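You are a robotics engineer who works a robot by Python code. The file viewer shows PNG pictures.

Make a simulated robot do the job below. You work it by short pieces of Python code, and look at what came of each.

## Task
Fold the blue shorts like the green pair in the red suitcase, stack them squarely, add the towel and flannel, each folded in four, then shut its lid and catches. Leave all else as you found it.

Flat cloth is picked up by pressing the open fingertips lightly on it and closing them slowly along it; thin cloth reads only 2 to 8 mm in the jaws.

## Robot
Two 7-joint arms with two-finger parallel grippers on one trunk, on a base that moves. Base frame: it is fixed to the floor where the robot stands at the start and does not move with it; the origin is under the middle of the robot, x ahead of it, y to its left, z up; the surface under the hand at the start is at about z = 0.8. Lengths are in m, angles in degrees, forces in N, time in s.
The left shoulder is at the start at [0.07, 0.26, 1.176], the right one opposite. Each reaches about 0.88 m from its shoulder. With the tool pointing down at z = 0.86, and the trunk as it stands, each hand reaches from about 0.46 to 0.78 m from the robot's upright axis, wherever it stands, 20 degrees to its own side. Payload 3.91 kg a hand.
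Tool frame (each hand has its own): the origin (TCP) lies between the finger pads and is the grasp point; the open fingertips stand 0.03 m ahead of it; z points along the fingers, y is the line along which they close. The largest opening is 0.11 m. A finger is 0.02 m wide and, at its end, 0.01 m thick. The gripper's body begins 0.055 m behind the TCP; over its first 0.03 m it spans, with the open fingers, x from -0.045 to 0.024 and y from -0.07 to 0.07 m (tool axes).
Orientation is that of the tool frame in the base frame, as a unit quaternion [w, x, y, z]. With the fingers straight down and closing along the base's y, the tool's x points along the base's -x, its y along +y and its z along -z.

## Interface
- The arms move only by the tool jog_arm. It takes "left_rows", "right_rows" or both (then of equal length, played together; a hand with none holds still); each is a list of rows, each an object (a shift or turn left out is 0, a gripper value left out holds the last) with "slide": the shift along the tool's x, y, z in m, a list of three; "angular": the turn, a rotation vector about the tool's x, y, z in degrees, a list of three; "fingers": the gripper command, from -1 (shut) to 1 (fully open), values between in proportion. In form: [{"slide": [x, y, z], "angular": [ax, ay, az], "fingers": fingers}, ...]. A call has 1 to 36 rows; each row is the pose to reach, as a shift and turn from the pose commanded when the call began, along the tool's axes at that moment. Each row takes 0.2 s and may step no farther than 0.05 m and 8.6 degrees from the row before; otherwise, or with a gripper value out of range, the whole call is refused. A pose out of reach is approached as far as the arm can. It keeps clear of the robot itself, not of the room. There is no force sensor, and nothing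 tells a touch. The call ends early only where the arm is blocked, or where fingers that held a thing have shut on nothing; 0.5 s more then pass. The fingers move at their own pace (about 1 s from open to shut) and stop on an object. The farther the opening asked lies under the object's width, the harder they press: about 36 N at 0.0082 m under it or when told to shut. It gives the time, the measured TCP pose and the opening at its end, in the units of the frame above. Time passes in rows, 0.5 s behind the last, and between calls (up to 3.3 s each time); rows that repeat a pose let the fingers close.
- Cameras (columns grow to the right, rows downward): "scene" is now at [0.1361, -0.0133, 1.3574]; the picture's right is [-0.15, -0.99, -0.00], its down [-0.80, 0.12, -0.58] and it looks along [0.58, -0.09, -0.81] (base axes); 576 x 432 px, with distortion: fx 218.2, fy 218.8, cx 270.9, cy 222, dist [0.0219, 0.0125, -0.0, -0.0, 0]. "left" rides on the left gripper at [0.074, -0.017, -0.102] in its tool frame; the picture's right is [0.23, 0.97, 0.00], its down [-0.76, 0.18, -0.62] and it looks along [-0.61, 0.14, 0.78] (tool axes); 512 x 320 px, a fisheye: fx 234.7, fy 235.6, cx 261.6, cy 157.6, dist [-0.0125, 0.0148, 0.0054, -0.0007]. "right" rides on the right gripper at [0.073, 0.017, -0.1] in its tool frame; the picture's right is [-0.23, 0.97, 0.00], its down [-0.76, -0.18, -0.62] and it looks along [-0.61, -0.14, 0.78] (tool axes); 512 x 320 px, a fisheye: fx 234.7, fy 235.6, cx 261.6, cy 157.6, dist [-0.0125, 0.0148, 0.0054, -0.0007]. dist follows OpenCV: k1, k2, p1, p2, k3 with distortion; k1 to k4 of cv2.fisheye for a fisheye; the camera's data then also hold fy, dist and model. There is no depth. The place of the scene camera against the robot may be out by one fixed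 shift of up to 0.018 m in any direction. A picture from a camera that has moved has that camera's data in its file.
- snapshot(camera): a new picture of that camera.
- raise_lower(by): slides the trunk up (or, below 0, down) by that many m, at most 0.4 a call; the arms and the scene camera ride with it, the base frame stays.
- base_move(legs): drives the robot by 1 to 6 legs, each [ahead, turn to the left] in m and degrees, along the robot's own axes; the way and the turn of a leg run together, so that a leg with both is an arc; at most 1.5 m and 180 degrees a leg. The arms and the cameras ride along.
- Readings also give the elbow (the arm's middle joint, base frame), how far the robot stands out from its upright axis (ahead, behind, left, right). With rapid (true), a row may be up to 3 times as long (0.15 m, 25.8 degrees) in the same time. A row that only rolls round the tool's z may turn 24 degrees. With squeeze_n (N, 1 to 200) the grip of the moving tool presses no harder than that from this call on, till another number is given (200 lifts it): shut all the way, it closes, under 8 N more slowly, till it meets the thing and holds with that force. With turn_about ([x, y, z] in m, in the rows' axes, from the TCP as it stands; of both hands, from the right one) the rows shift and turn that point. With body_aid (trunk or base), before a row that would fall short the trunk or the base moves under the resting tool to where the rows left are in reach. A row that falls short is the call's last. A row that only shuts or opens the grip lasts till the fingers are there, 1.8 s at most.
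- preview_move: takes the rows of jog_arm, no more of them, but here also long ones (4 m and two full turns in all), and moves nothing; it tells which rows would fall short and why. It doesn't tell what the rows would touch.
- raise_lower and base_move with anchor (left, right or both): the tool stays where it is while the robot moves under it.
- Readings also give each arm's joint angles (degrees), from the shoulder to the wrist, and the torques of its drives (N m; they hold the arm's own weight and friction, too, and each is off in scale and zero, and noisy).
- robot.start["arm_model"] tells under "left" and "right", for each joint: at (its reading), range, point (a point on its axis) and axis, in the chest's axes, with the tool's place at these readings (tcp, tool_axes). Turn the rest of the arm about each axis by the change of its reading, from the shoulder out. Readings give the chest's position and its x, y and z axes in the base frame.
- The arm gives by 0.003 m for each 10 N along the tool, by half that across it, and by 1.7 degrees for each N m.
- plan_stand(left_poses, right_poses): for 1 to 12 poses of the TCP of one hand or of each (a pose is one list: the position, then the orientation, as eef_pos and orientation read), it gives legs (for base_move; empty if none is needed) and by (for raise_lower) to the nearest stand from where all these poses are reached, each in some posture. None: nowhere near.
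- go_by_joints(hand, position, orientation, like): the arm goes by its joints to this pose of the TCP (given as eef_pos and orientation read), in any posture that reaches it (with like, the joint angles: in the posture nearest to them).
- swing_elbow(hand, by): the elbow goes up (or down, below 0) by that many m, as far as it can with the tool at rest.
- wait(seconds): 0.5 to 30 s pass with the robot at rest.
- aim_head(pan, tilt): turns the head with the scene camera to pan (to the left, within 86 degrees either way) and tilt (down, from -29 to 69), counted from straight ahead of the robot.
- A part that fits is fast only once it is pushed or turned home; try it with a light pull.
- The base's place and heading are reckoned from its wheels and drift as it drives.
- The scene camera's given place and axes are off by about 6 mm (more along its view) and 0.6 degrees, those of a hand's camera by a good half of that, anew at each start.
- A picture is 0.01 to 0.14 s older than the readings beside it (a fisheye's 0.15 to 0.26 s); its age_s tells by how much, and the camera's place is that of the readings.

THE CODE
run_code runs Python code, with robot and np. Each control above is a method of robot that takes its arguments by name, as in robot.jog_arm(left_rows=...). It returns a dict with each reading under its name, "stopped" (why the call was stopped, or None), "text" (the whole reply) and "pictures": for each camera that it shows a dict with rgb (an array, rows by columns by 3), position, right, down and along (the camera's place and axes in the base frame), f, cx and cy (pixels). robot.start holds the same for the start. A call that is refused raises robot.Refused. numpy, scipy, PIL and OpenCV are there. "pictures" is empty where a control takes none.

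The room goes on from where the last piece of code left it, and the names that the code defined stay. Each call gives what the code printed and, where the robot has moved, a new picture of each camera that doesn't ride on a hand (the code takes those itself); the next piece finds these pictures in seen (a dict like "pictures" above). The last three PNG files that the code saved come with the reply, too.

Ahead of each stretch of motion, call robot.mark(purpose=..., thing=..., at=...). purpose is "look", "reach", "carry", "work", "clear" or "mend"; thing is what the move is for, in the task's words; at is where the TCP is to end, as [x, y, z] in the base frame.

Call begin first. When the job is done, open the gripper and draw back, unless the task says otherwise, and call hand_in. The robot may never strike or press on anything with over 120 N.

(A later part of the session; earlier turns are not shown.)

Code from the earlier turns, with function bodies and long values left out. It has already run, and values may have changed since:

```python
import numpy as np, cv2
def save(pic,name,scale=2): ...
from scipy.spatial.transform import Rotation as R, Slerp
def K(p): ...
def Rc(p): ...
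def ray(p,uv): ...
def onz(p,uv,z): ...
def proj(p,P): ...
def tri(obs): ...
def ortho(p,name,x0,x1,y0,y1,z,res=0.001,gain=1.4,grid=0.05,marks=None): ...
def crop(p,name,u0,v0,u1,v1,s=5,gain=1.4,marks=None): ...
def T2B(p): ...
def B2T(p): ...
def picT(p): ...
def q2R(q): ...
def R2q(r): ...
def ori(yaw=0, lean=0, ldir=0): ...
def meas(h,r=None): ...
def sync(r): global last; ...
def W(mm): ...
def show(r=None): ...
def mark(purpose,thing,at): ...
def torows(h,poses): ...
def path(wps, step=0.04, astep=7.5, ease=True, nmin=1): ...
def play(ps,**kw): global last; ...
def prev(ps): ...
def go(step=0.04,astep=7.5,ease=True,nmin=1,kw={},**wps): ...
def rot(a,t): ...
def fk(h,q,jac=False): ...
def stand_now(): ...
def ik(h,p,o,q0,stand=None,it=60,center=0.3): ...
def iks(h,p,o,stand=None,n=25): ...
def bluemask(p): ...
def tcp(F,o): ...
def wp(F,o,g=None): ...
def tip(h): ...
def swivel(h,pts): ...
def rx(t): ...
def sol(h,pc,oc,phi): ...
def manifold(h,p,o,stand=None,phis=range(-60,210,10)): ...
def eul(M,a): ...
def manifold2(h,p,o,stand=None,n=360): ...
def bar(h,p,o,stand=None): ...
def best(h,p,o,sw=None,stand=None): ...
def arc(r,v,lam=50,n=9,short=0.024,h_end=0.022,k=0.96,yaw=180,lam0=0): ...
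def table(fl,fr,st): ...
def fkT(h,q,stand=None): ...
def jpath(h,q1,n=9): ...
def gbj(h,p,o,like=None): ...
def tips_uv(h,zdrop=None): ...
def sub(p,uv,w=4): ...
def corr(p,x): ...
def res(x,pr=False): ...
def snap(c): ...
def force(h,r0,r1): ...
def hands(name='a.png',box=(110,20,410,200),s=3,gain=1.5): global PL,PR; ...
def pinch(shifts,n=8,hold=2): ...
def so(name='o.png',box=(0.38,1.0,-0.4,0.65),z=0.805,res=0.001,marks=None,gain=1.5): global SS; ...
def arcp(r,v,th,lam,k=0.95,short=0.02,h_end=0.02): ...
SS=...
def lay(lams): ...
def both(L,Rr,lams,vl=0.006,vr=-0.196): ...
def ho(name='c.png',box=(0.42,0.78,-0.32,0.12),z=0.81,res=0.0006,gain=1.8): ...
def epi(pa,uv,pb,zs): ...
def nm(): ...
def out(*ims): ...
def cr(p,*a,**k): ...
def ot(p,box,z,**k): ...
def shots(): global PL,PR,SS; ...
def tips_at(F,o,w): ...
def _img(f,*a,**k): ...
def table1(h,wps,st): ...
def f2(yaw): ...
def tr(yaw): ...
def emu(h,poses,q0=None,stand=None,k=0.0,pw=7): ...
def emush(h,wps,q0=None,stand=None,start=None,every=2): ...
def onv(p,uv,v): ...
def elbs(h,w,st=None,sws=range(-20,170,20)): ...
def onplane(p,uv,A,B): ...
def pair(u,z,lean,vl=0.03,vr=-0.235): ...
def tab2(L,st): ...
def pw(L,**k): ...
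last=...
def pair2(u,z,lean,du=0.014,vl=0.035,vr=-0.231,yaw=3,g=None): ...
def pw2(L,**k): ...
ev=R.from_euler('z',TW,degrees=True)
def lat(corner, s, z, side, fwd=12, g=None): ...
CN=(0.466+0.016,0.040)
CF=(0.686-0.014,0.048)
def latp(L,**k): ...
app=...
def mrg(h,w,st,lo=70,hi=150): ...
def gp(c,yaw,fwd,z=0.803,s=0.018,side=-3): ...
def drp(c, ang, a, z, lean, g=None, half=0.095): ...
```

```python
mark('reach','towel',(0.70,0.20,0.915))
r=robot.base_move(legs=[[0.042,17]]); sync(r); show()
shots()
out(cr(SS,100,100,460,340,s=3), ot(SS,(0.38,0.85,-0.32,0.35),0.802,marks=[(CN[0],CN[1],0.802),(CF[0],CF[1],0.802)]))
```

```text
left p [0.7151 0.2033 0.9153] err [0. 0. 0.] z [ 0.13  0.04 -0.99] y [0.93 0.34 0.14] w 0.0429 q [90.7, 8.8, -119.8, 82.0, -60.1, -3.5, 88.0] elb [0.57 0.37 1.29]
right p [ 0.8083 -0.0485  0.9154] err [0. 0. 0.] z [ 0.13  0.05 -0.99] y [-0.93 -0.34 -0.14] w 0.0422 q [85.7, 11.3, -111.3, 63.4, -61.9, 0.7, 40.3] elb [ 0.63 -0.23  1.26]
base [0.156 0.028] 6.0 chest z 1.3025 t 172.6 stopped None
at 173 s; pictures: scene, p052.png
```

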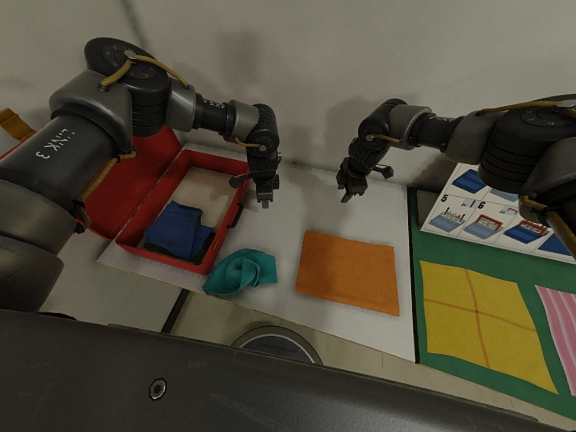

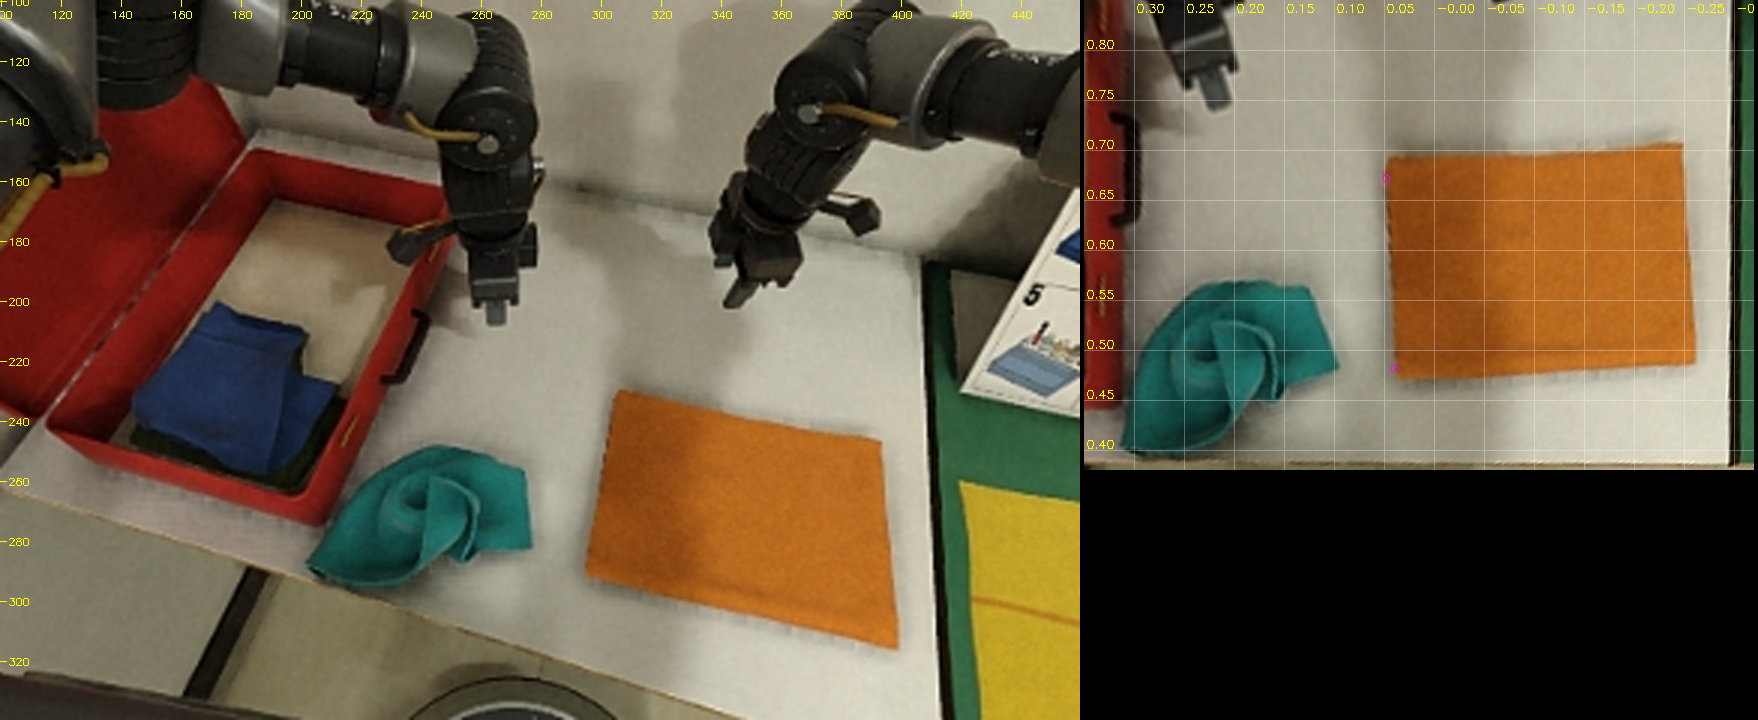

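```python
CN=(0.488,0.038); CF=(0.678,0.046)
g44=W(44)
appL=[wp((0.70,0.13,0.89),ori(240,8,0),g44),wp((0.682,0.05,0.872),ori(198,8,0)),gp(CF,180,8,z=0.835)]
appR=[wp((0.66,-0.06,0.90),ori(70,6,0),g44),wp((0.53,-0.01,0.88),ori(20,2,0)),gp(CN,0,2,z=0.835)]
qL=emush('left',appL+[gp(CF,180,8)],every=3); print()
qR=emush('right',appR+[gp(CN,0,2)],every=3)
ps=path({'left':appL+[gp(CF,180,8)],'right':appR+[gp(CN,0,2)]}); pr=prev(ps)
def hang(cx,cy,z,ang,lL,lR,ld=0,half=0.095):
    e=np.array([np.cos(np.radians(ang)),np.sin(np.radians(ang)),0]); n=np.array([-e[1],e[0],0]); F=np.array([cx,cy,z])
    return wp(F+half*n,ori(270+ang,lL,ld)),wp(F-half*n,ori(90+ang,lR,ld))
LL=[hang(0.583,-0.03,0.90,-87,8,4),hang(0.60,-0.05,1.02,-80,14,12),hang(0.65,-0.01,1.10,-50,20,20),hang(0.72,0.10,1.11,-15,22,22),hang(0.767,0.16,1.10,0,22,22),
    hang(0.62,0.16,0.935,0,18,18),hang(0.737,0.16,0.82,0,10,10),hang(0.787,0.16,0.816,0,10,10)]
print('L');emush('left',[x[0] for x in LL],q0=qL,start=gp(CF,180,8),every=3)
print('R');emush('right',[x[1] for x in LL],q0=qR,start=gp(CN,0,2),every=3)
```

```text
[0.71 0.2  0.92] [  91.    8. -120.   82.  -60.   -3.   85.] elb [0.57 0.36 1.29] w5 [0.68 0.19 1.18] err 0.000
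[0.71 0.17 0.92] [  92.    5. -121.   84.  -58.   -3.   68.] elb [0.57 0.34 1.3 ] w5 [0.67 0.16 1.18] err 0.000
[0.7  0.14 0.92] [  93.    1. -123.   84.  -56.   -2.   51.] elb [0.58 0.32 1.3 ] w5 [0.66 0.14 1.18] err 0.000
[0.69 0.1  0.92] [  93.   -4. -124.   82.  -55.   -0.   35.] elb [0.58 0.28 1.31] w5 [0.65 0.1  1.18] err 0.000
[0.68 0.06 0.9 ] [  92.  -11. -126.   78.  -53.    1.   17.] elb [0.57 0.24 1.3 ] w5 [0.64 0.06 1.17] err 0.000
[0.67 0.03 0.85] [  86.  -15. -131.   71.  -48.    0.   -3.] elb [0.57 0.22 1.26] w5 [0.64 0.04 1.12] err 0.000
[0.67 0.03 0.83] [  83.  -15. -131.   68.  -47.   -0.   -5.] elb [0.56 0.21 1.24] w5 [0.64 0.04 1.1 ] err 0.000

[ 0.79 -0.05  0.92] [  86.   14. -109.   69.  -63.   -2.   47.] elb [ 0.63 -0.24  1.26] w5 [ 0.76 -0.07  1.18] err 0.000
[ 0.71 -0.06  0.93] [  84.   20. -104.   93.  -72.  -13.   83.] elb [ 0.62 -0.28  1.26] w5 [ 0.69 -0.07  1.19] err 0.000
[ 0.64 -0.06  0.93] [  84.   20. -104.  107.  -77.  -16.  119.] elb [ 0.62 -0.28  1.25] w5 [ 0.63 -0.06  1.19] err 0.000
[ 0.58 -0.04  0.92] [  83.   16. -105.  115.  -78.  -17.  152.] elb [ 0.63 -0.26  1.25] w5 [ 0.59 -0.03  1.19] err 0.000
[ 0.53 -0.01  0.91] [  79.   10. -105.  118.  -81.  -19.  172.] elb [ 0.62 -0.22  1.22] w5 [ 0.55 -0.    1.17] err 0.000
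[0.49 0.02 0.85] [  66.    1. -104.  110.  -84.  -29.  172.] elb [ 0.59 -0.16  1.14] w5 [0.51 0.05 1.11] err 0.024
[0.49 0.02 0.83] [  62.    2. -102.  107.  -84.  -32.  172.] elb [ 0.58 -0.17  1.12] w5 [0.51 0.05 1.09] err 0.025
18 rows: right hand would fall short: row 14, 15, 16, 17, 18 (row 14: joint 5, 7 at its end (1 is at the shoulder); short by 0.019 m and 6.0 degrees; another posture of the arm reaches the last pose; with body_aid the robot looks for a place from which the rows are in reach)
L
[0.67 0.02 0.85] [  84.  -17. -129.   67.  -50.    0.   -4.] elb [0.56 0.2  1.25] w5 [0.64 0.03 1.11] err 0.000
[ 0.67 -0.03  0.95] [  94.  -21. -120.   69.  -61.    5.    1.] elb [0.56 0.17 1.31] w5 [ 0.63 -0.03  1.21] err 0.000
[ 0.69 -0.03  1.05] [ 105.  -19. -111.   75.  -68.    6.   10.] elb [0.55 0.18 1.38] w5 [ 0.61 -0.03  1.31] err 0.000
[0.71 0.02 1.12] [ 110.   -9. -105.   84.  -72.    3.   29.] elb [0.56 0.24 1.42] w5 [0.62 0.02 1.37] err 0.000
[0.72 0.1  1.13] [ 111.    2. -105.   92.  -73.   -0.   47.] elb [0.56 0.31 1.43] w5 [0.63 0.1  1.38] err 0.000
[0.73 0.18 1.14] [ 111.   14. -106.   98.  -72.   -3.   61.] elb [0.54 0.39 1.43] w5 [0.64 0.18 1.39] err 0.000
[0.75 0.26 1.12] [ 109.   22. -108.   96.  -69.   -4.   68.] elb [0.53 0.45 1.41] w5 [0.66 0.26 1.37] err 0.000
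[0.67 0.26 1.04] [ 103.   26. -111.  115.  -68.  -15.   81.] elb [0.53 0.47 1.37] w5 [0.6  0.26 1.3 ] err 0.000
[0.61 0.26 0.95] [  93.   25. -116.  119.  -65.  -27.   84.] elb [0.54 0.47 1.31] w5 [0.57 0.26 1.21] err 0.000
[0.69 0.26 0.86] [  83.   20. -116.   87.  -55.  -16.   61.] elb [0.55 0.44 1.24] w5 [0.66 0.27 1.13] err 0.000
[0.78 0.26 0.85] [  80.    9. -118.   56.  -53.   -0.   46.] elb [0.56 0.37 1.22] w5 [0.74 0.26 1.11] err 0.000
R
[0.49 0.01 0.85] [  66.    3. -104.  112.  -84.  -31.  172.] elb [ 0.59 -0.18  1.14] w5 [0.51 0.04 1.11] err 0.024
[ 0.49 -0.04  0.95] [  87.    6. -111.  136.  -81.  -21.  172.] elb [ 0.63 -0.19  1.27] w5 [ 0.48 -0.02  1.21] err 0.000
[ 0.5  -0.07  1.05] [ 139.  -20. -147.  144.  -16.  -20.  172.] elb [ 0.49 -0.05  1.55] w5 [ 0.46 -0.03  1.32] err 0.035
[ 0.54 -0.07  1.12] [ 151.  -15. -147.  144.  -13.  -12.  172.] elb [ 0.44 -0.09  1.6 ] w5 [ 0.46 -0.04  1.38] err 0.038
[ 0.6  -0.06  1.13] [ 145.   -5. -146.  135.  -27.   -5.  161.] elb [ 0.48 -0.15  1.6 ] w5 [ 0.51 -0.05  1.39] err 0.000
[0.68 0.   1.14] [ 139.   -7. -144.  116.  -31.    5.  134.] elb [ 0.51 -0.13  1.57] w5 [ 0.57 -0.    1.38] err 0.000
[0.75 0.06 1.13] [ 130.  -13. -145.   92.  -33.   16.  110.] elb [ 0.54 -0.09  1.52] w5 [0.64 0.06 1.36] err 0.000
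[0.67 0.06 1.05] [ 124.  -14. -139.  106.  -38.    2.  119.] elb [ 0.55 -0.08  1.48] w5 [0.58 0.06 1.3 ] err 0.000
[0.61 0.06 0.95] [ 110.  -17. -139.  108.  -43.  -10.  125.] elb [ 0.58 -0.06  1.4 ] w5 [0.54 0.07 1.21] err 0.000
[0.69 0.06 0.86] [  94.  -13. -144.   81.  -39.   -1.  103.] elb [ 0.61 -0.08  1.3 ] w5 [0.64 0.07 1.13] err 0.000
[0.78 0.06 0.85] [  85.  -14. -146.   52.  -39.   16.   87.] elb [ 0.6  -0.08  1.25] w5 [0.71 0.07 1.1 ] err 0.000
at 173 s; pictures: scene
```

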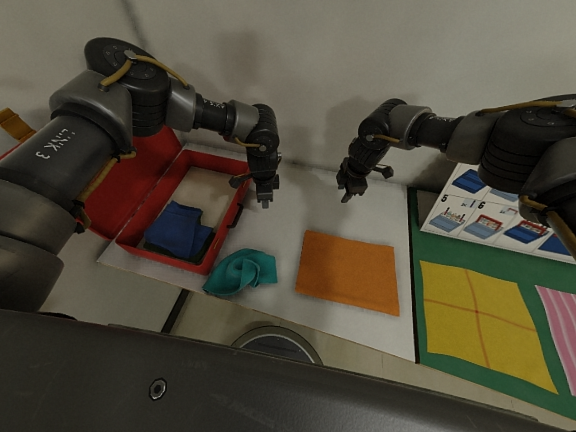

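```python
appL=[wp((0.70,0.13,0.89),ori(240,7,0),g44),wp((0.682,0.05,0.872),ori(198,6,0)),gp(CF,180,5,z=0.835)]
appR=[wp((0.62,-0.09,0.90),ori(130,6,0),g44),wp((0.51,-0.02,0.88),ori(170,4,0)),gp(CN,180,3,z=0.835)]
qL=emush('left',appL+[gp(CF,180,5)],every=3); print()
qR=emush('right',appR+[gp(CN,180,3)],every=3)
ps=path({'left':appL+[gp(CF,180,5)],'right':appR+[gp(CN,180,3)]}); pr=prev(ps)
def hang(cx,cy,z,ang,l,ld=0,half=0.095,g=None):
    e=np.array([np.cos(np.radians(ang)),np.sin(np.radians(ang)),0]); n=np.array([-e[1],e[0],0]); F=np.array([cx,cy,z])
    return wp(F+half*n,ori(270+ang,l,ld),g),wp(F-half*n,ori(270+ang,l,ld),g)
LL=[hang(0.605,-0.01,0.89,-83,5),hang(0.65,-0.01,0.99,-68,10),hang(0.70,0.02,1.09,-42,17),hang(0.745,0.10,1.11,-15,22),hang(0.767,0.16,1.10,0,22),
    hang(0.62,0.16,0.935,0,18),hang(0.737,0.16,0.82,0,10),hang(0.787,0.16,0.816,0,10)]
print('L');emush('left',[x[0] for x in LL],q0=qL,start=gp(CF,180,5),every=3)
print('R');emush('right',[x[1] for x in LL],q0=qR,start=gp(CN,180,3),every=3)
ps=path({'left':appL+[gp(CF,180,5)]+[x[0] for x in LL],'right':appR+[gp(CN,180,3)]+[x[1] for x in LL]}); pr=prev(ps)
```

```text
[0.71 0.2  0.92] [  91.    8. -120.   82.  -60.   -3.   85.] elb [0.57 0.36 1.29] w5 [0.68 0.19 1.18] err 0.000
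[0.71 0.17 0.92] [  92.    5. -121.   83.  -58.   -2.   68.] elb [0.57 0.34 1.3 ] w5 [0.67 0.16 1.18] err 0.000
[0.7  0.14 0.92] [  93.    1. -123.   83.  -56.   -0.   51.] elb [0.58 0.32 1.3 ] w5 [0.67 0.14 1.19] err 0.000
[0.69 0.1  0.92] [  93.   -5. -124.   81.  -55.    2.   34.] elb [0.58 0.28 1.31] w5 [0.66 0.1  1.18] err 0.000
[0.68 0.06 0.9 ] [  92.  -11. -127.   76.  -54.    4.   16.] elb [0.57 0.24 1.3 ] w5 [0.65 0.05 1.17] err 0.000
[0.68 0.03 0.85] [  86.  -15. -131.   68.  -48.    5.   -4.] elb [0.57 0.21 1.25] w5 [0.65 0.04 1.12] err 0.000
[0.68 0.03 0.83] [  83.  -16. -131.   65.  -47.    5.   -6.] elb [0.56 0.21 1.24] w5 [0.65 0.04 1.1 ] err 0.000

[ 0.78 -0.06  0.92] [  86.   15. -110.   73.  -63.   -3.   43.] elb [ 0.63 -0.25  1.27] w5 [ 0.75 -0.07  1.18] err 0.000
[ 0.66 -0.09  0.93] [  88.   24. -111.  106.  -68.  -14.   53.] elb [ 0.62 -0.31  1.28] w5 [ 0.65 -0.09  1.19] err 0.000
[ 0.58 -0.08  0.93] [  89.   20. -114.  122.  -70.  -19.   54.] elb [ 0.63 -0.29  1.28] w5 [ 0.58 -0.07  1.19] err 0.000
[ 0.52 -0.03  0.92] [  87.    8. -117.  125.  -71.  -22.   47.] elb [ 0.63 -0.21  1.27] w5 [ 0.53 -0.02  1.18] err 0.000
[0.49 0.02 0.85] [  79.   -4. -121.  112.  -70.  -22.   29.] elb [ 0.61 -0.13  1.22] w5 [0.5  0.05 1.11] err 0.000
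[0.49 0.02 0.83] [  77.   -4. -122.  109.  -68.  -24.   26.] elb [ 0.61 -0.13  1.2 ] w5 [0.5  0.05 1.09] err 0.000
17 rows: every row is in reach
L
[0.68 0.02 0.85] [  84.  -17. -129.   64.  -50.    6.   -6.] elb [0.56 0.2  1.25] w5 [0.65 0.03 1.12] err 0.000
[0.71 0.01 0.96] [  94.  -18. -120.   64.  -61.   10.    1.] elb [0.56 0.19 1.31] w5 [0.66 0.   1.22] err 0.000
[0.74 0.04 1.05] [ 103.  -10. -112.   70.  -68.    8.   16.] elb [0.57 0.24 1.37] w5 [0.68 0.04 1.31] err 0.000
[0.76 0.1  1.12] [ 108.   -1. -107.   79.  -72.    4.   35.] elb [0.56 0.3  1.41] w5 [0.67 0.1  1.37] err 0.000
[0.76 0.17 1.14] [ 109.   11. -105.   90.  -72.   -1.   53.] elb [0.55 0.38 1.42] w5 [0.66 0.18 1.39] err 0.000
[0.75 0.26 1.13] [ 108.   22. -106.   95.  -71.   -4.   67.] elb [0.53 0.45 1.41] w5 [0.66 0.26 1.38] err 0.000
[0.67 0.26 1.05] [ 103.   26. -110.  114.  -69.  -14.   81.] elb [0.53 0.47 1.37] w5 [0.6  0.26 1.31] err 0.000
[0.61 0.26 0.95] [  92.   26. -115.  119.  -66.  -27.   85.] elb [0.54 0.47 1.3 ] w5 [0.57 0.26 1.21] err 0.000
[0.69 0.26 0.86] [  82.   20. -116.   88.  -56.  -17.   61.] elb [0.54 0.44 1.24] w5 [0.66 0.27 1.13] err 0.000
[0.78 0.26 0.85] [  79.    9. -117.   56.  -53.   -0.   45.] elb [0.56 0.37 1.22] w5 [0.74 0.26 1.11] err 0.000
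R
[0.49 0.01 0.85] [  79.   -2. -122.  113.  -69.  -24.   28.] elb [ 0.61 -0.14  1.21] w5 [0.5  0.04 1.11] err 0.000
[ 0.52 -0.03  0.95] [  93.    5. -117.  129.  -71.  -20.   27.] elb [ 0.63 -0.19  1.31] w5 [ 0.51 -0.01  1.21] err 0.000
[ 0.57 -0.05  1.04] [ 107.   11. -113.  133.  -71.   -9.    8.] elb [ 0.62 -0.23  1.4 ] w5 [ 0.53 -0.04  1.3 ] err 0.000
[ 0.62 -0.05  1.12] [ 118.   16. -111.  128.  -71.   -1.  -21.] elb [ 0.59 -0.26  1.47] w5 [ 0.55 -0.05  1.37] err 0.000
[ 0.68 -0.02  1.14] [ 119.   11. -113.  114.  -69.   -0.  -50.] elb [ 0.59 -0.23  1.47] w5 [ 0.59 -0.02  1.39] err 0.000
[0.75 0.06 1.13] [ 116.   -1. -117.   89.  -65.    5.  -82.] elb [ 0.59 -0.15  1.46] w5 [0.65 0.06 1.38] err 0.000
[0.7  0.06 1.08] [ 112.   -2. -117.   98.  -65.   -2.  -75.] elb [ 0.6  -0.14  1.43] w5 [0.61 0.07 1.33] err 0.000
[0.61 0.06 0.98] [ 101.   -7. -120.  109.  -66.  -15.  -60.] elb [ 0.61 -0.11  1.36] w5 [0.55 0.07 1.23] err 0.000
[0.66 0.06 0.89] [  90.   -5. -125.   89.  -58.  -13.  -79.] elb [ 0.62 -0.12  1.28] w5 [0.61 0.07 1.15] err 0.000
[0.76 0.06 0.85] [  82.   -9. -129.   54.  -52.    5. -104.] elb [ 0.61 -0.1   1.23] w5 [0.71 0.07 1.11] err 0.000
[0.78 0.06 0.85] [  81.  -11. -130.   46.  -52.    8. -107.] elb [ 0.6  -0.09  1.22] w5 [0.73 0.07 1.11] err 0.000
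45 rows: every row is in reach
at 173 s; pictures: scene
```

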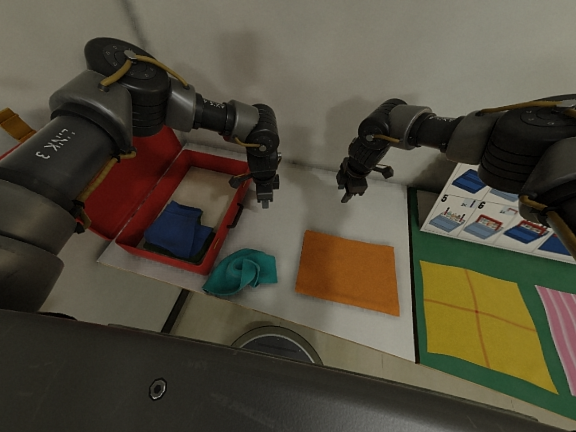

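```python
mark('reach','towel',appL[-1][0])
go(left=appL,right=appR); show(); shots()
def fm(w,op=0.044):
    F=w[0]+0.03*w[1].as_matrix()[:,2]; y=w[1].as_matrix()[:,1]; x=w[1].as_matrix()[:,0]
    return [tuple(F+s*y*op/2+t*0.01*x) for s in(-1,1) for t in (-1,1)]
out(cr(PL,0,0,512,320,s=1.7,marks=fm(gp(CF,180,5))),cr(PR,0,0,512,320,s=1.7,marks=fm(gp(CN,180,3))))
out(ot(PL,(0.60,0.76,-0.06,0.12),0.803,res=0.0003,marks=fm(gp(CF,180,5))),ot(PR,(0.42,0.58,-0.06,0.12),0.803,res=0.0003,marks=fm(gp(CN,180,3))))
```

```text
left p [0.6763 0.0298 0.8649] err [0.  0.4 0.1] z [ 0.09 -0.05 -1.  ] y [ 0.05 -1.    0.05] w 0.0429 q [84.6, -12.6, -123.4, 68.6, -54.2, 1.8, -8.1] elb [0.57 0.23 1.25]
right p [0.4875 0.0225 0.8648] err [ 0.2  1.  -0.1] z [ 0.06 -0.05 -1.  ] y [ 0.05 -1.    0.06] w 0.0422 q [81.2, -5.1, -120.7, 113.6, -70.2, -20.7, 31.2] elb [ 0.61 -0.12  1.23]
base [0.156 0.028] 6.0 chest z 1.3013 t 176.2 stopped None
at 176 s; pictures: scene, p053.png, p054.png
```

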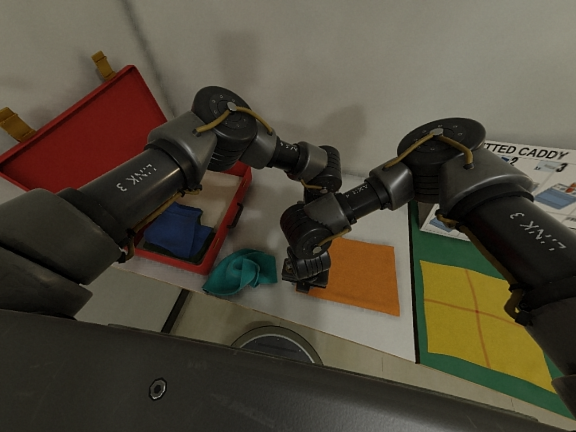

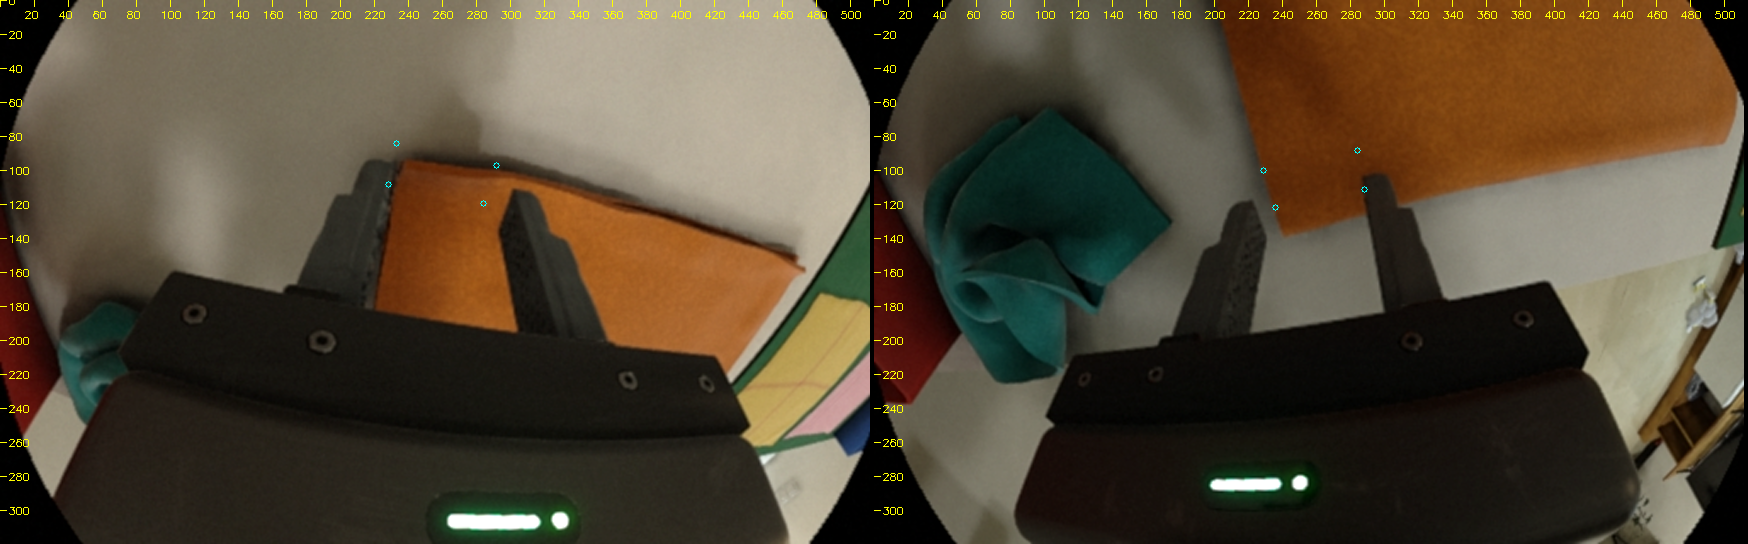

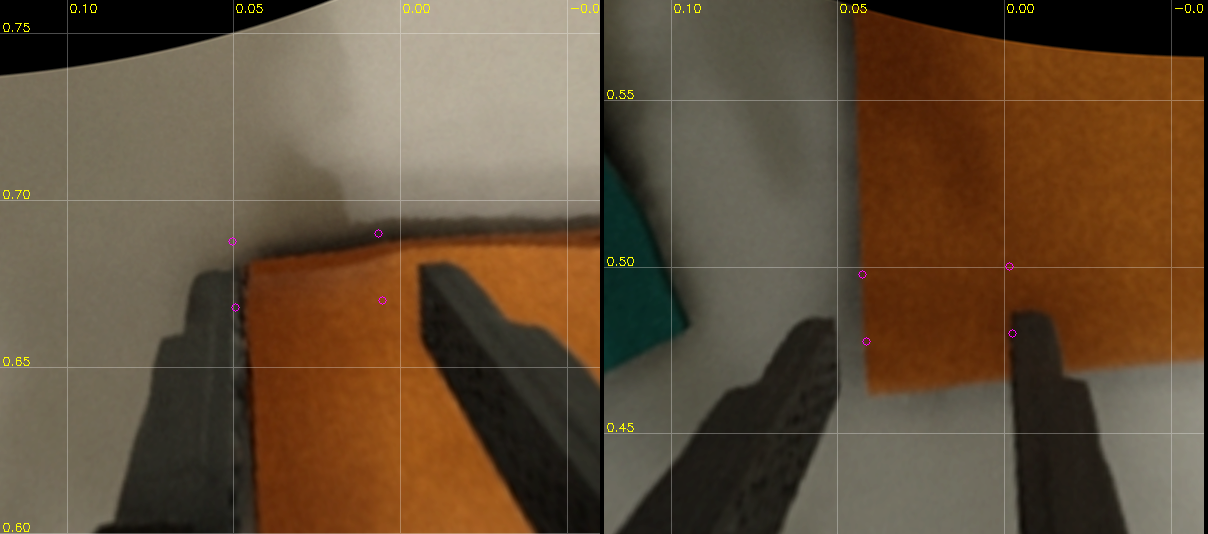

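```python
CF=(0.667,0.045); CN=(0.481,0.042)
wl=gp(CF,180,5,s=0.016,side=-5); wr=gp(CN,180,3,s=0.016,side=-5)
mark('reach','towel',wl[0])
r0=last
go(left=[gp(CF,180,5,s=0.016,side=-5,z=0.818),wl],right=[gp(CN,180,3,s=0.016,side=-5,z=0.818),wr],step=0.015)
show(); print(force('left',r0,last),force('right',r0,last))
mark('work','towel',wl[0]+[0,-0.018,0])
d=ev.apply([0,-0.018,-0.001])
pinch({'left':d,'right':d}); show(); shots()
out(cr(PL,130,40,400,220,s=3),cr(PR,130,40,400,220,s=3))
```

```text
left p [0.6648 0.0317 0.8341] err [-0.3  0.2  1.3] z [ 0.09 -0.08 -0.99] y [ 0.05 -0.99  0.09] w 0.0433 q [78.9, -10.2, -120.7, 67.9, -53.3, -3.8, -11.8] elb [0.56 0.24 1.22]
right p [0.4803 0.0292 0.8336] err [0.2 0.6 0.8] z [ 0.06 -0.09 -0.99] y [ 0.05 -0.99  0.09] w 0.0426 q [77.0, -7.7, -123.4, 107.3, -69.5, -21.7, 28.8] elb [ 0.6  -0.11  1.2 ]
base [0.156 0.028] 6.0 chest z 1.3037 t 177.5 stopped None
[ 2.3 -1.9  1. ] [ 1.8 -1.4  6. ]
left p [0.6658 0.0148 0.836 ] err [-0.3  1.3  4.2] z [ 0.09 -0.08 -0.99] y [ 0.05 -0.99  0.09] w 0.0099 q [78.1, -12.6, -119.0, 64.3, -55.4, -3.2, -12.9] elb [0.56 0.22 1.21]
right p [0.4812 0.0126 0.8344] err [0.1 2.  2.6] z [ 0.06 -0.08 -0.99] y [ 0.05 -0.99  0.09] w 0.0095 q [77.4, -5.5, -123.8, 110.2, -69.5, -23.1, 29.4] elb [ 0.61 -0.12  1.2 ]
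base [0.156 0.028] 6.0 chest z 1.3017 t 179.7 stopped None
at 180 s; pictures: scene, p055.png
```

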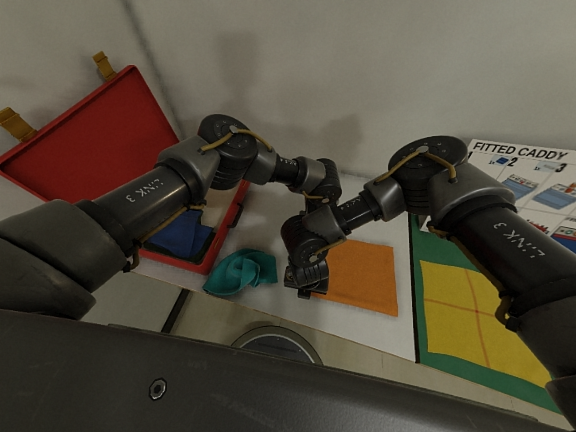

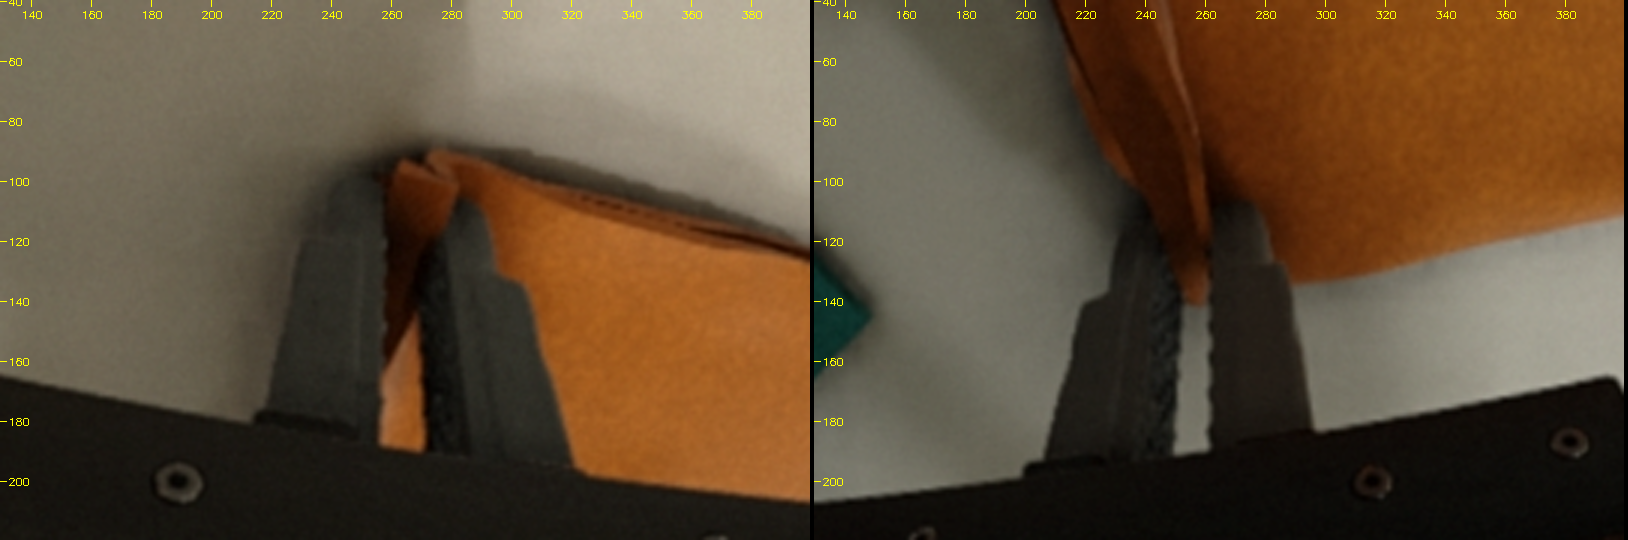

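```python
HF=0.092
LL=[hang(0.585,0.0,0.85,-86,5,half=HF),hang(0.605,-0.01,0.91,-82,6,half=HF)]
mark('work','towel',LL[-1][0][0])
go(left=[x[0] for x in LL],right=[x[1] for x in LL],step=0.03); show(); shots()
out(cr(PL,0,0,512,320,s=1.7),cr(PR,0,0,512,320,s=1.7))
out(cr(SS,200,150,440,340,s=4))
```

```text
left p [0.6933 0.0038 0.9398] err [ 0.3  1.  -0. ] z [ 0.1   0.   -0.99] y [ 0.14 -0.99  0.01] w 0.0084 q [88.9, -16.2, -112.8, 63.5, -67.9, 3.1, -6.4] elb [0.57 0.2  1.28]
right p [ 0.5116 -0.0221  0.94  ] err [0.9 0.7 0.2] z [ 0.11 -0.   -0.99] y [ 0.14 -0.99  0.02] w 0.0095 q [92.0, 3.5, -117.5, 128.9, -70.9, -19.9, 31.1] elb [ 0.63 -0.18  1.3 ]
base [0.156 0.028] 6.0 chest z 1.3013 t 181.4 stopped None
at 181 s; pictures: scene, p056.png, p057.png
```

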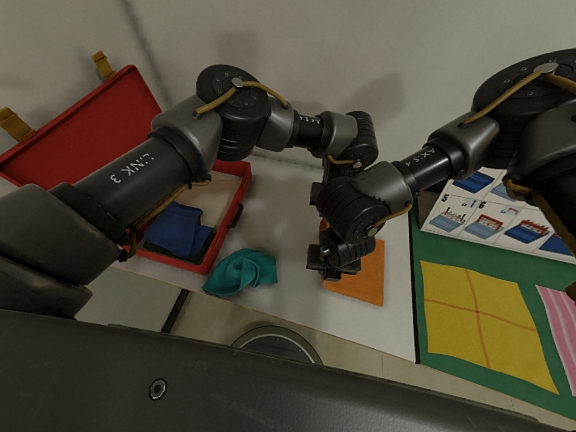

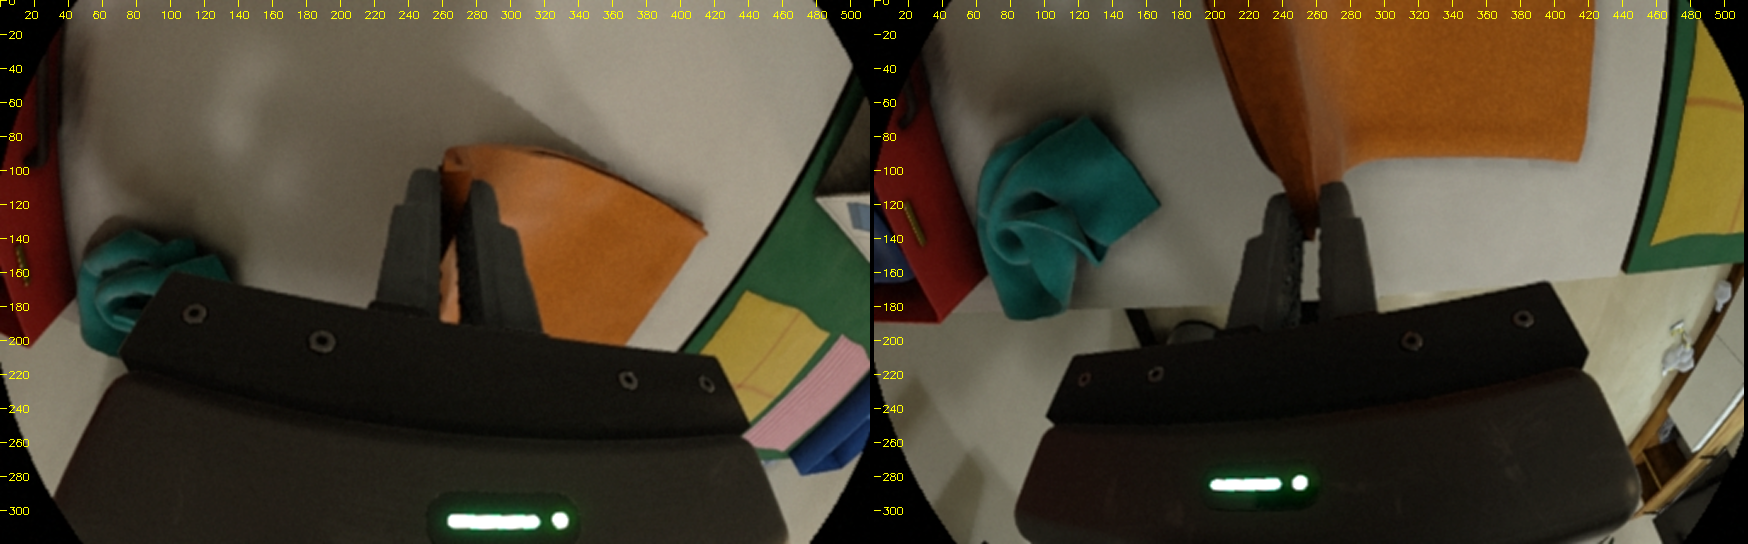

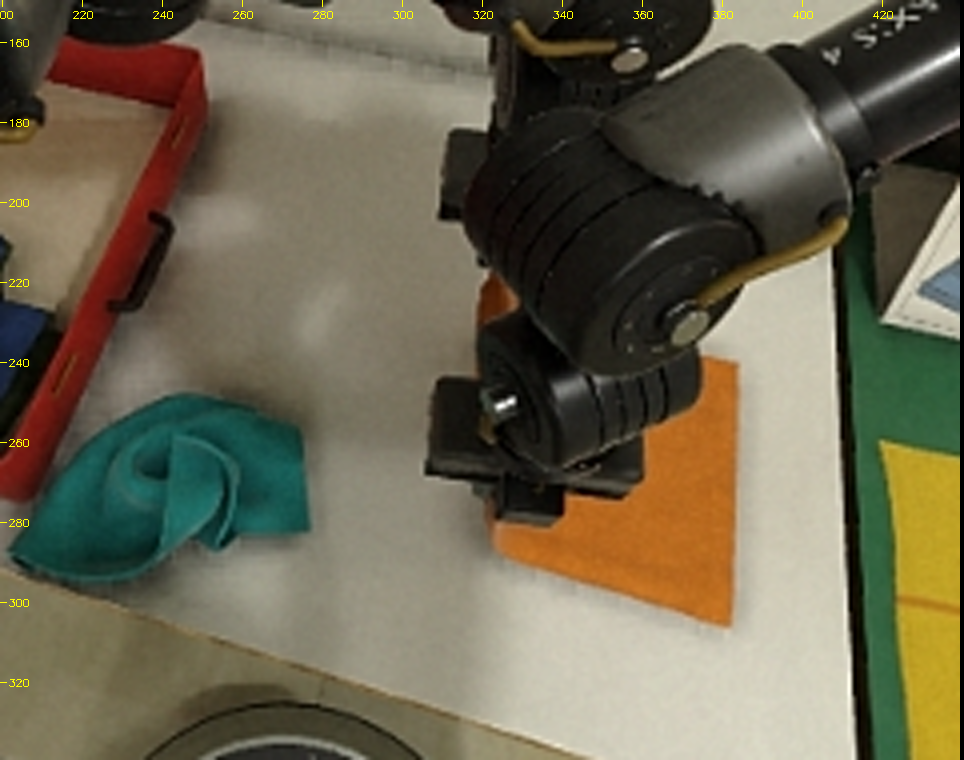

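```python
LL=[hang(0.65,-0.01,0.99,-68,10,half=HF),hang(0.70,0.02,1.08,-42,17,half=HF),hang(0.745,0.10,1.10,-15,21,half=HF),hang(0.767,0.16,1.09,0,21,half=HF)]
mark('work','towel',LL[-1][0][0])
go(left=[x[0] for x in LL],right=[x[1] for x in LL],step=0.03,astep=7); show(); shots()
out(cr(PL,0,0,512,320,s=1.7),cr(PR,0,0,512,320,s=1.7))
out(cr(SS,160,80,400,300,s=4,marks=[(0.767,0.16+s*0.11,z) for s in(-1,1) for z in (0.8,0.825,0.85,1.09)]))
```

```text
left p [0.7557 0.2518 1.1174] err [-0.6 -0.2 -0.6] z [ 0.36 -0.   -0.93] y [ 0.93 -0.    0.36] w 0.0072 q [108.6, 21.6, -108.3, 94.9, -68.9, -3.2, 67.1] elb [0.53 0.44 1.41]
right p [0.7558 0.0689 1.1176] err [-0.4  0.9 -0.4] z [ 0.36 -0.   -0.93] y [ 0.93 -0.    0.36] w 0.0065 q [114.6, -2.4, -117.8, 86.0, -64.7, 5.4, -85.5] elb [ 0.59 -0.14  1.45]
base [0.156 0.028] 6.0 chest z 1.3017 t 184.9 stopped None
at 186 s; pictures: scene, p058.png, p059.png
```

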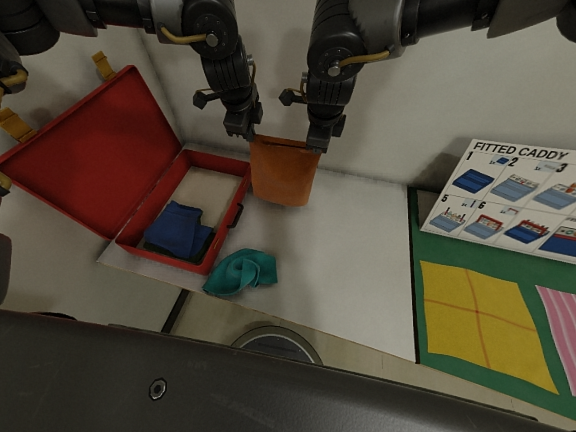

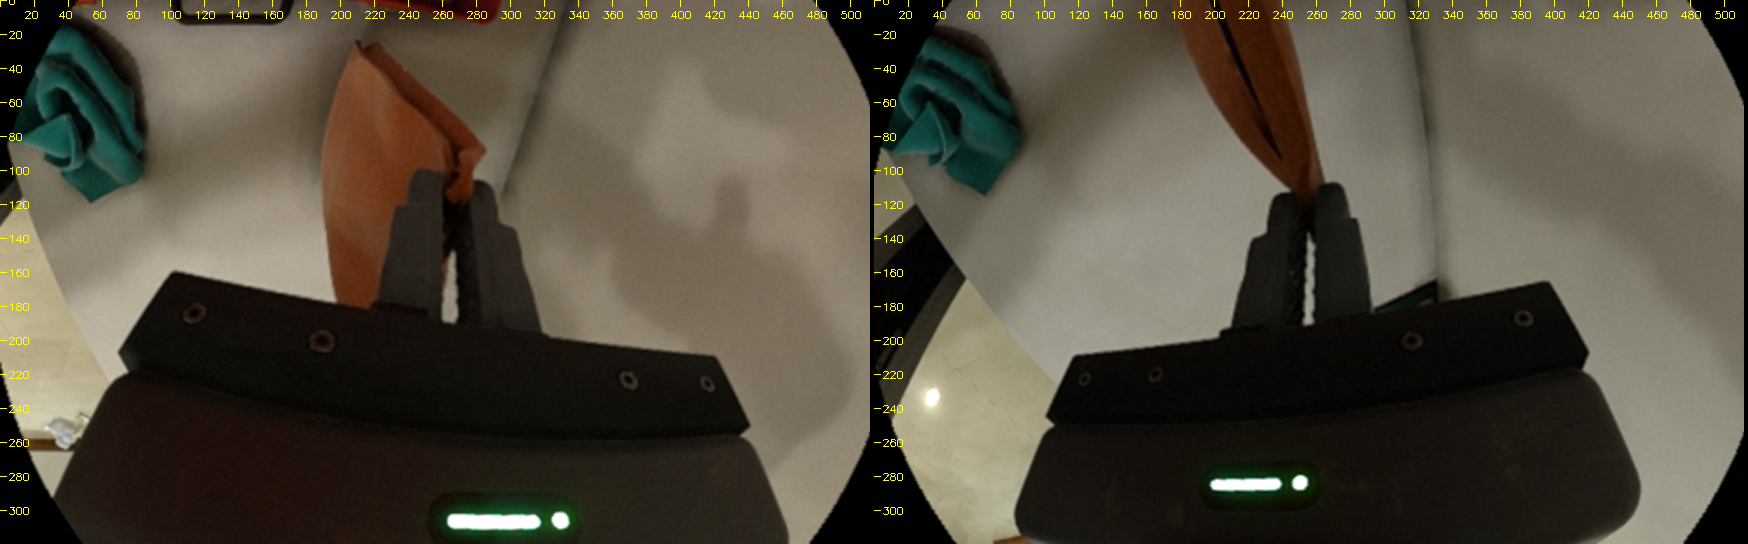

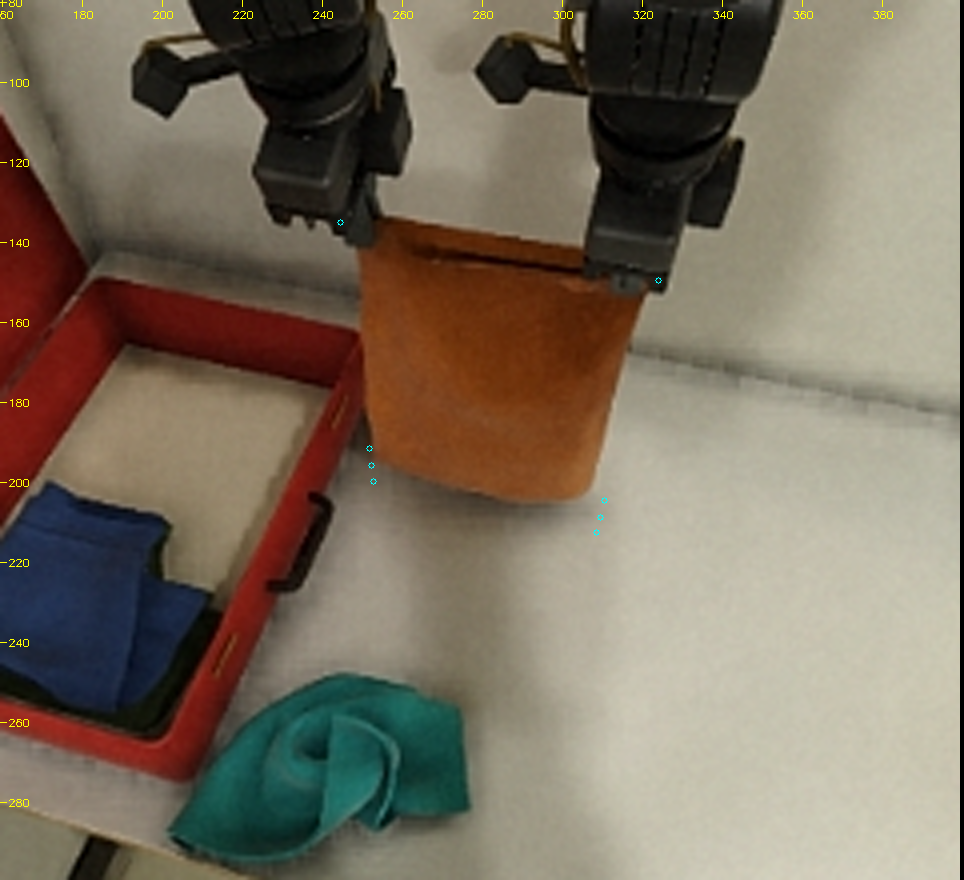

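```python
try:
    print(tri([(PL,211,25),(SS,252,193)]))
except Exception as e: print(e)
out(cr(PL,160,0,320,120,s=5,marks=[(0.767,0.27,z) for z in (0.8,0.825,0.85,0.9,1.0)]))
```

```text
too many values to unpack (expected 2)
at 186 s; pictures: p060.png
```

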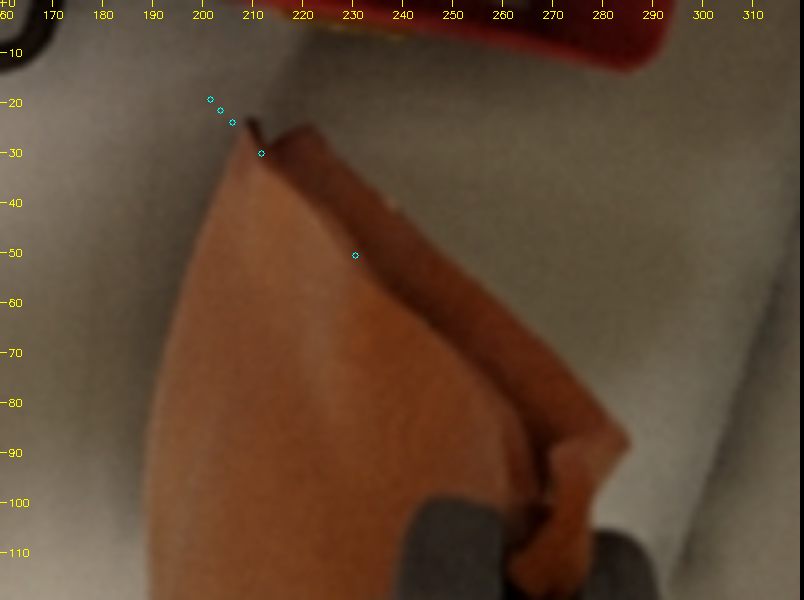

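```python
LL=[hang(0.755,0.16,1.06,0,20,half=HF),hang(0.69,0.16,0.995,0,17,half=HF),hang(0.62,0.16,0.93,0,14,half=HF)]
ps=path({'left':[x[0] for x in LL],'right':[x[1] for x in LL]},step=0.025)
pr=prev(ps)
if 'every row' in pr['text']:
    mark('work','towel',LL[-1][0][0])
    play(ps); show(); shots()
    out(cr(PL,0,0,512,320,s=1.7),cr(PR,0,0,512,320,s=1.7))
    out(cr(SS,180,130,380,300,s=4),ot(SS,(0.55,0.85,-0.02,0.33),0.803,res=0.0005))
```

```text
10 rows: every row is in reach
left p [0.6125 0.2523 0.9586] err [-0.2  0.3 -0.5] z [ 0.24 -0.   -0.97] y [0.97 0.   0.24] w 0.0072 q [93.9, 25.0, -115.1, 118.0, -66.0, -21.6, 84.3] elb [0.54 0.47 1.31]
right p [0.6127 0.0686 0.9588] err [-0.1  0.6 -0.3] z [ 0.24 -0.   -0.97] y [ 0.97 -0.    0.24] w 0.0065 q [98.7, -5.9, -119.9, 105.1, -64.1, -11.9, -64.4] elb [ 0.61 -0.12  1.34]
base [0.156 0.028] 6.0 chest z 1.3012 t 189.0 stopped None
at 190 s; pictures: scene, p061.png, p062.png
```

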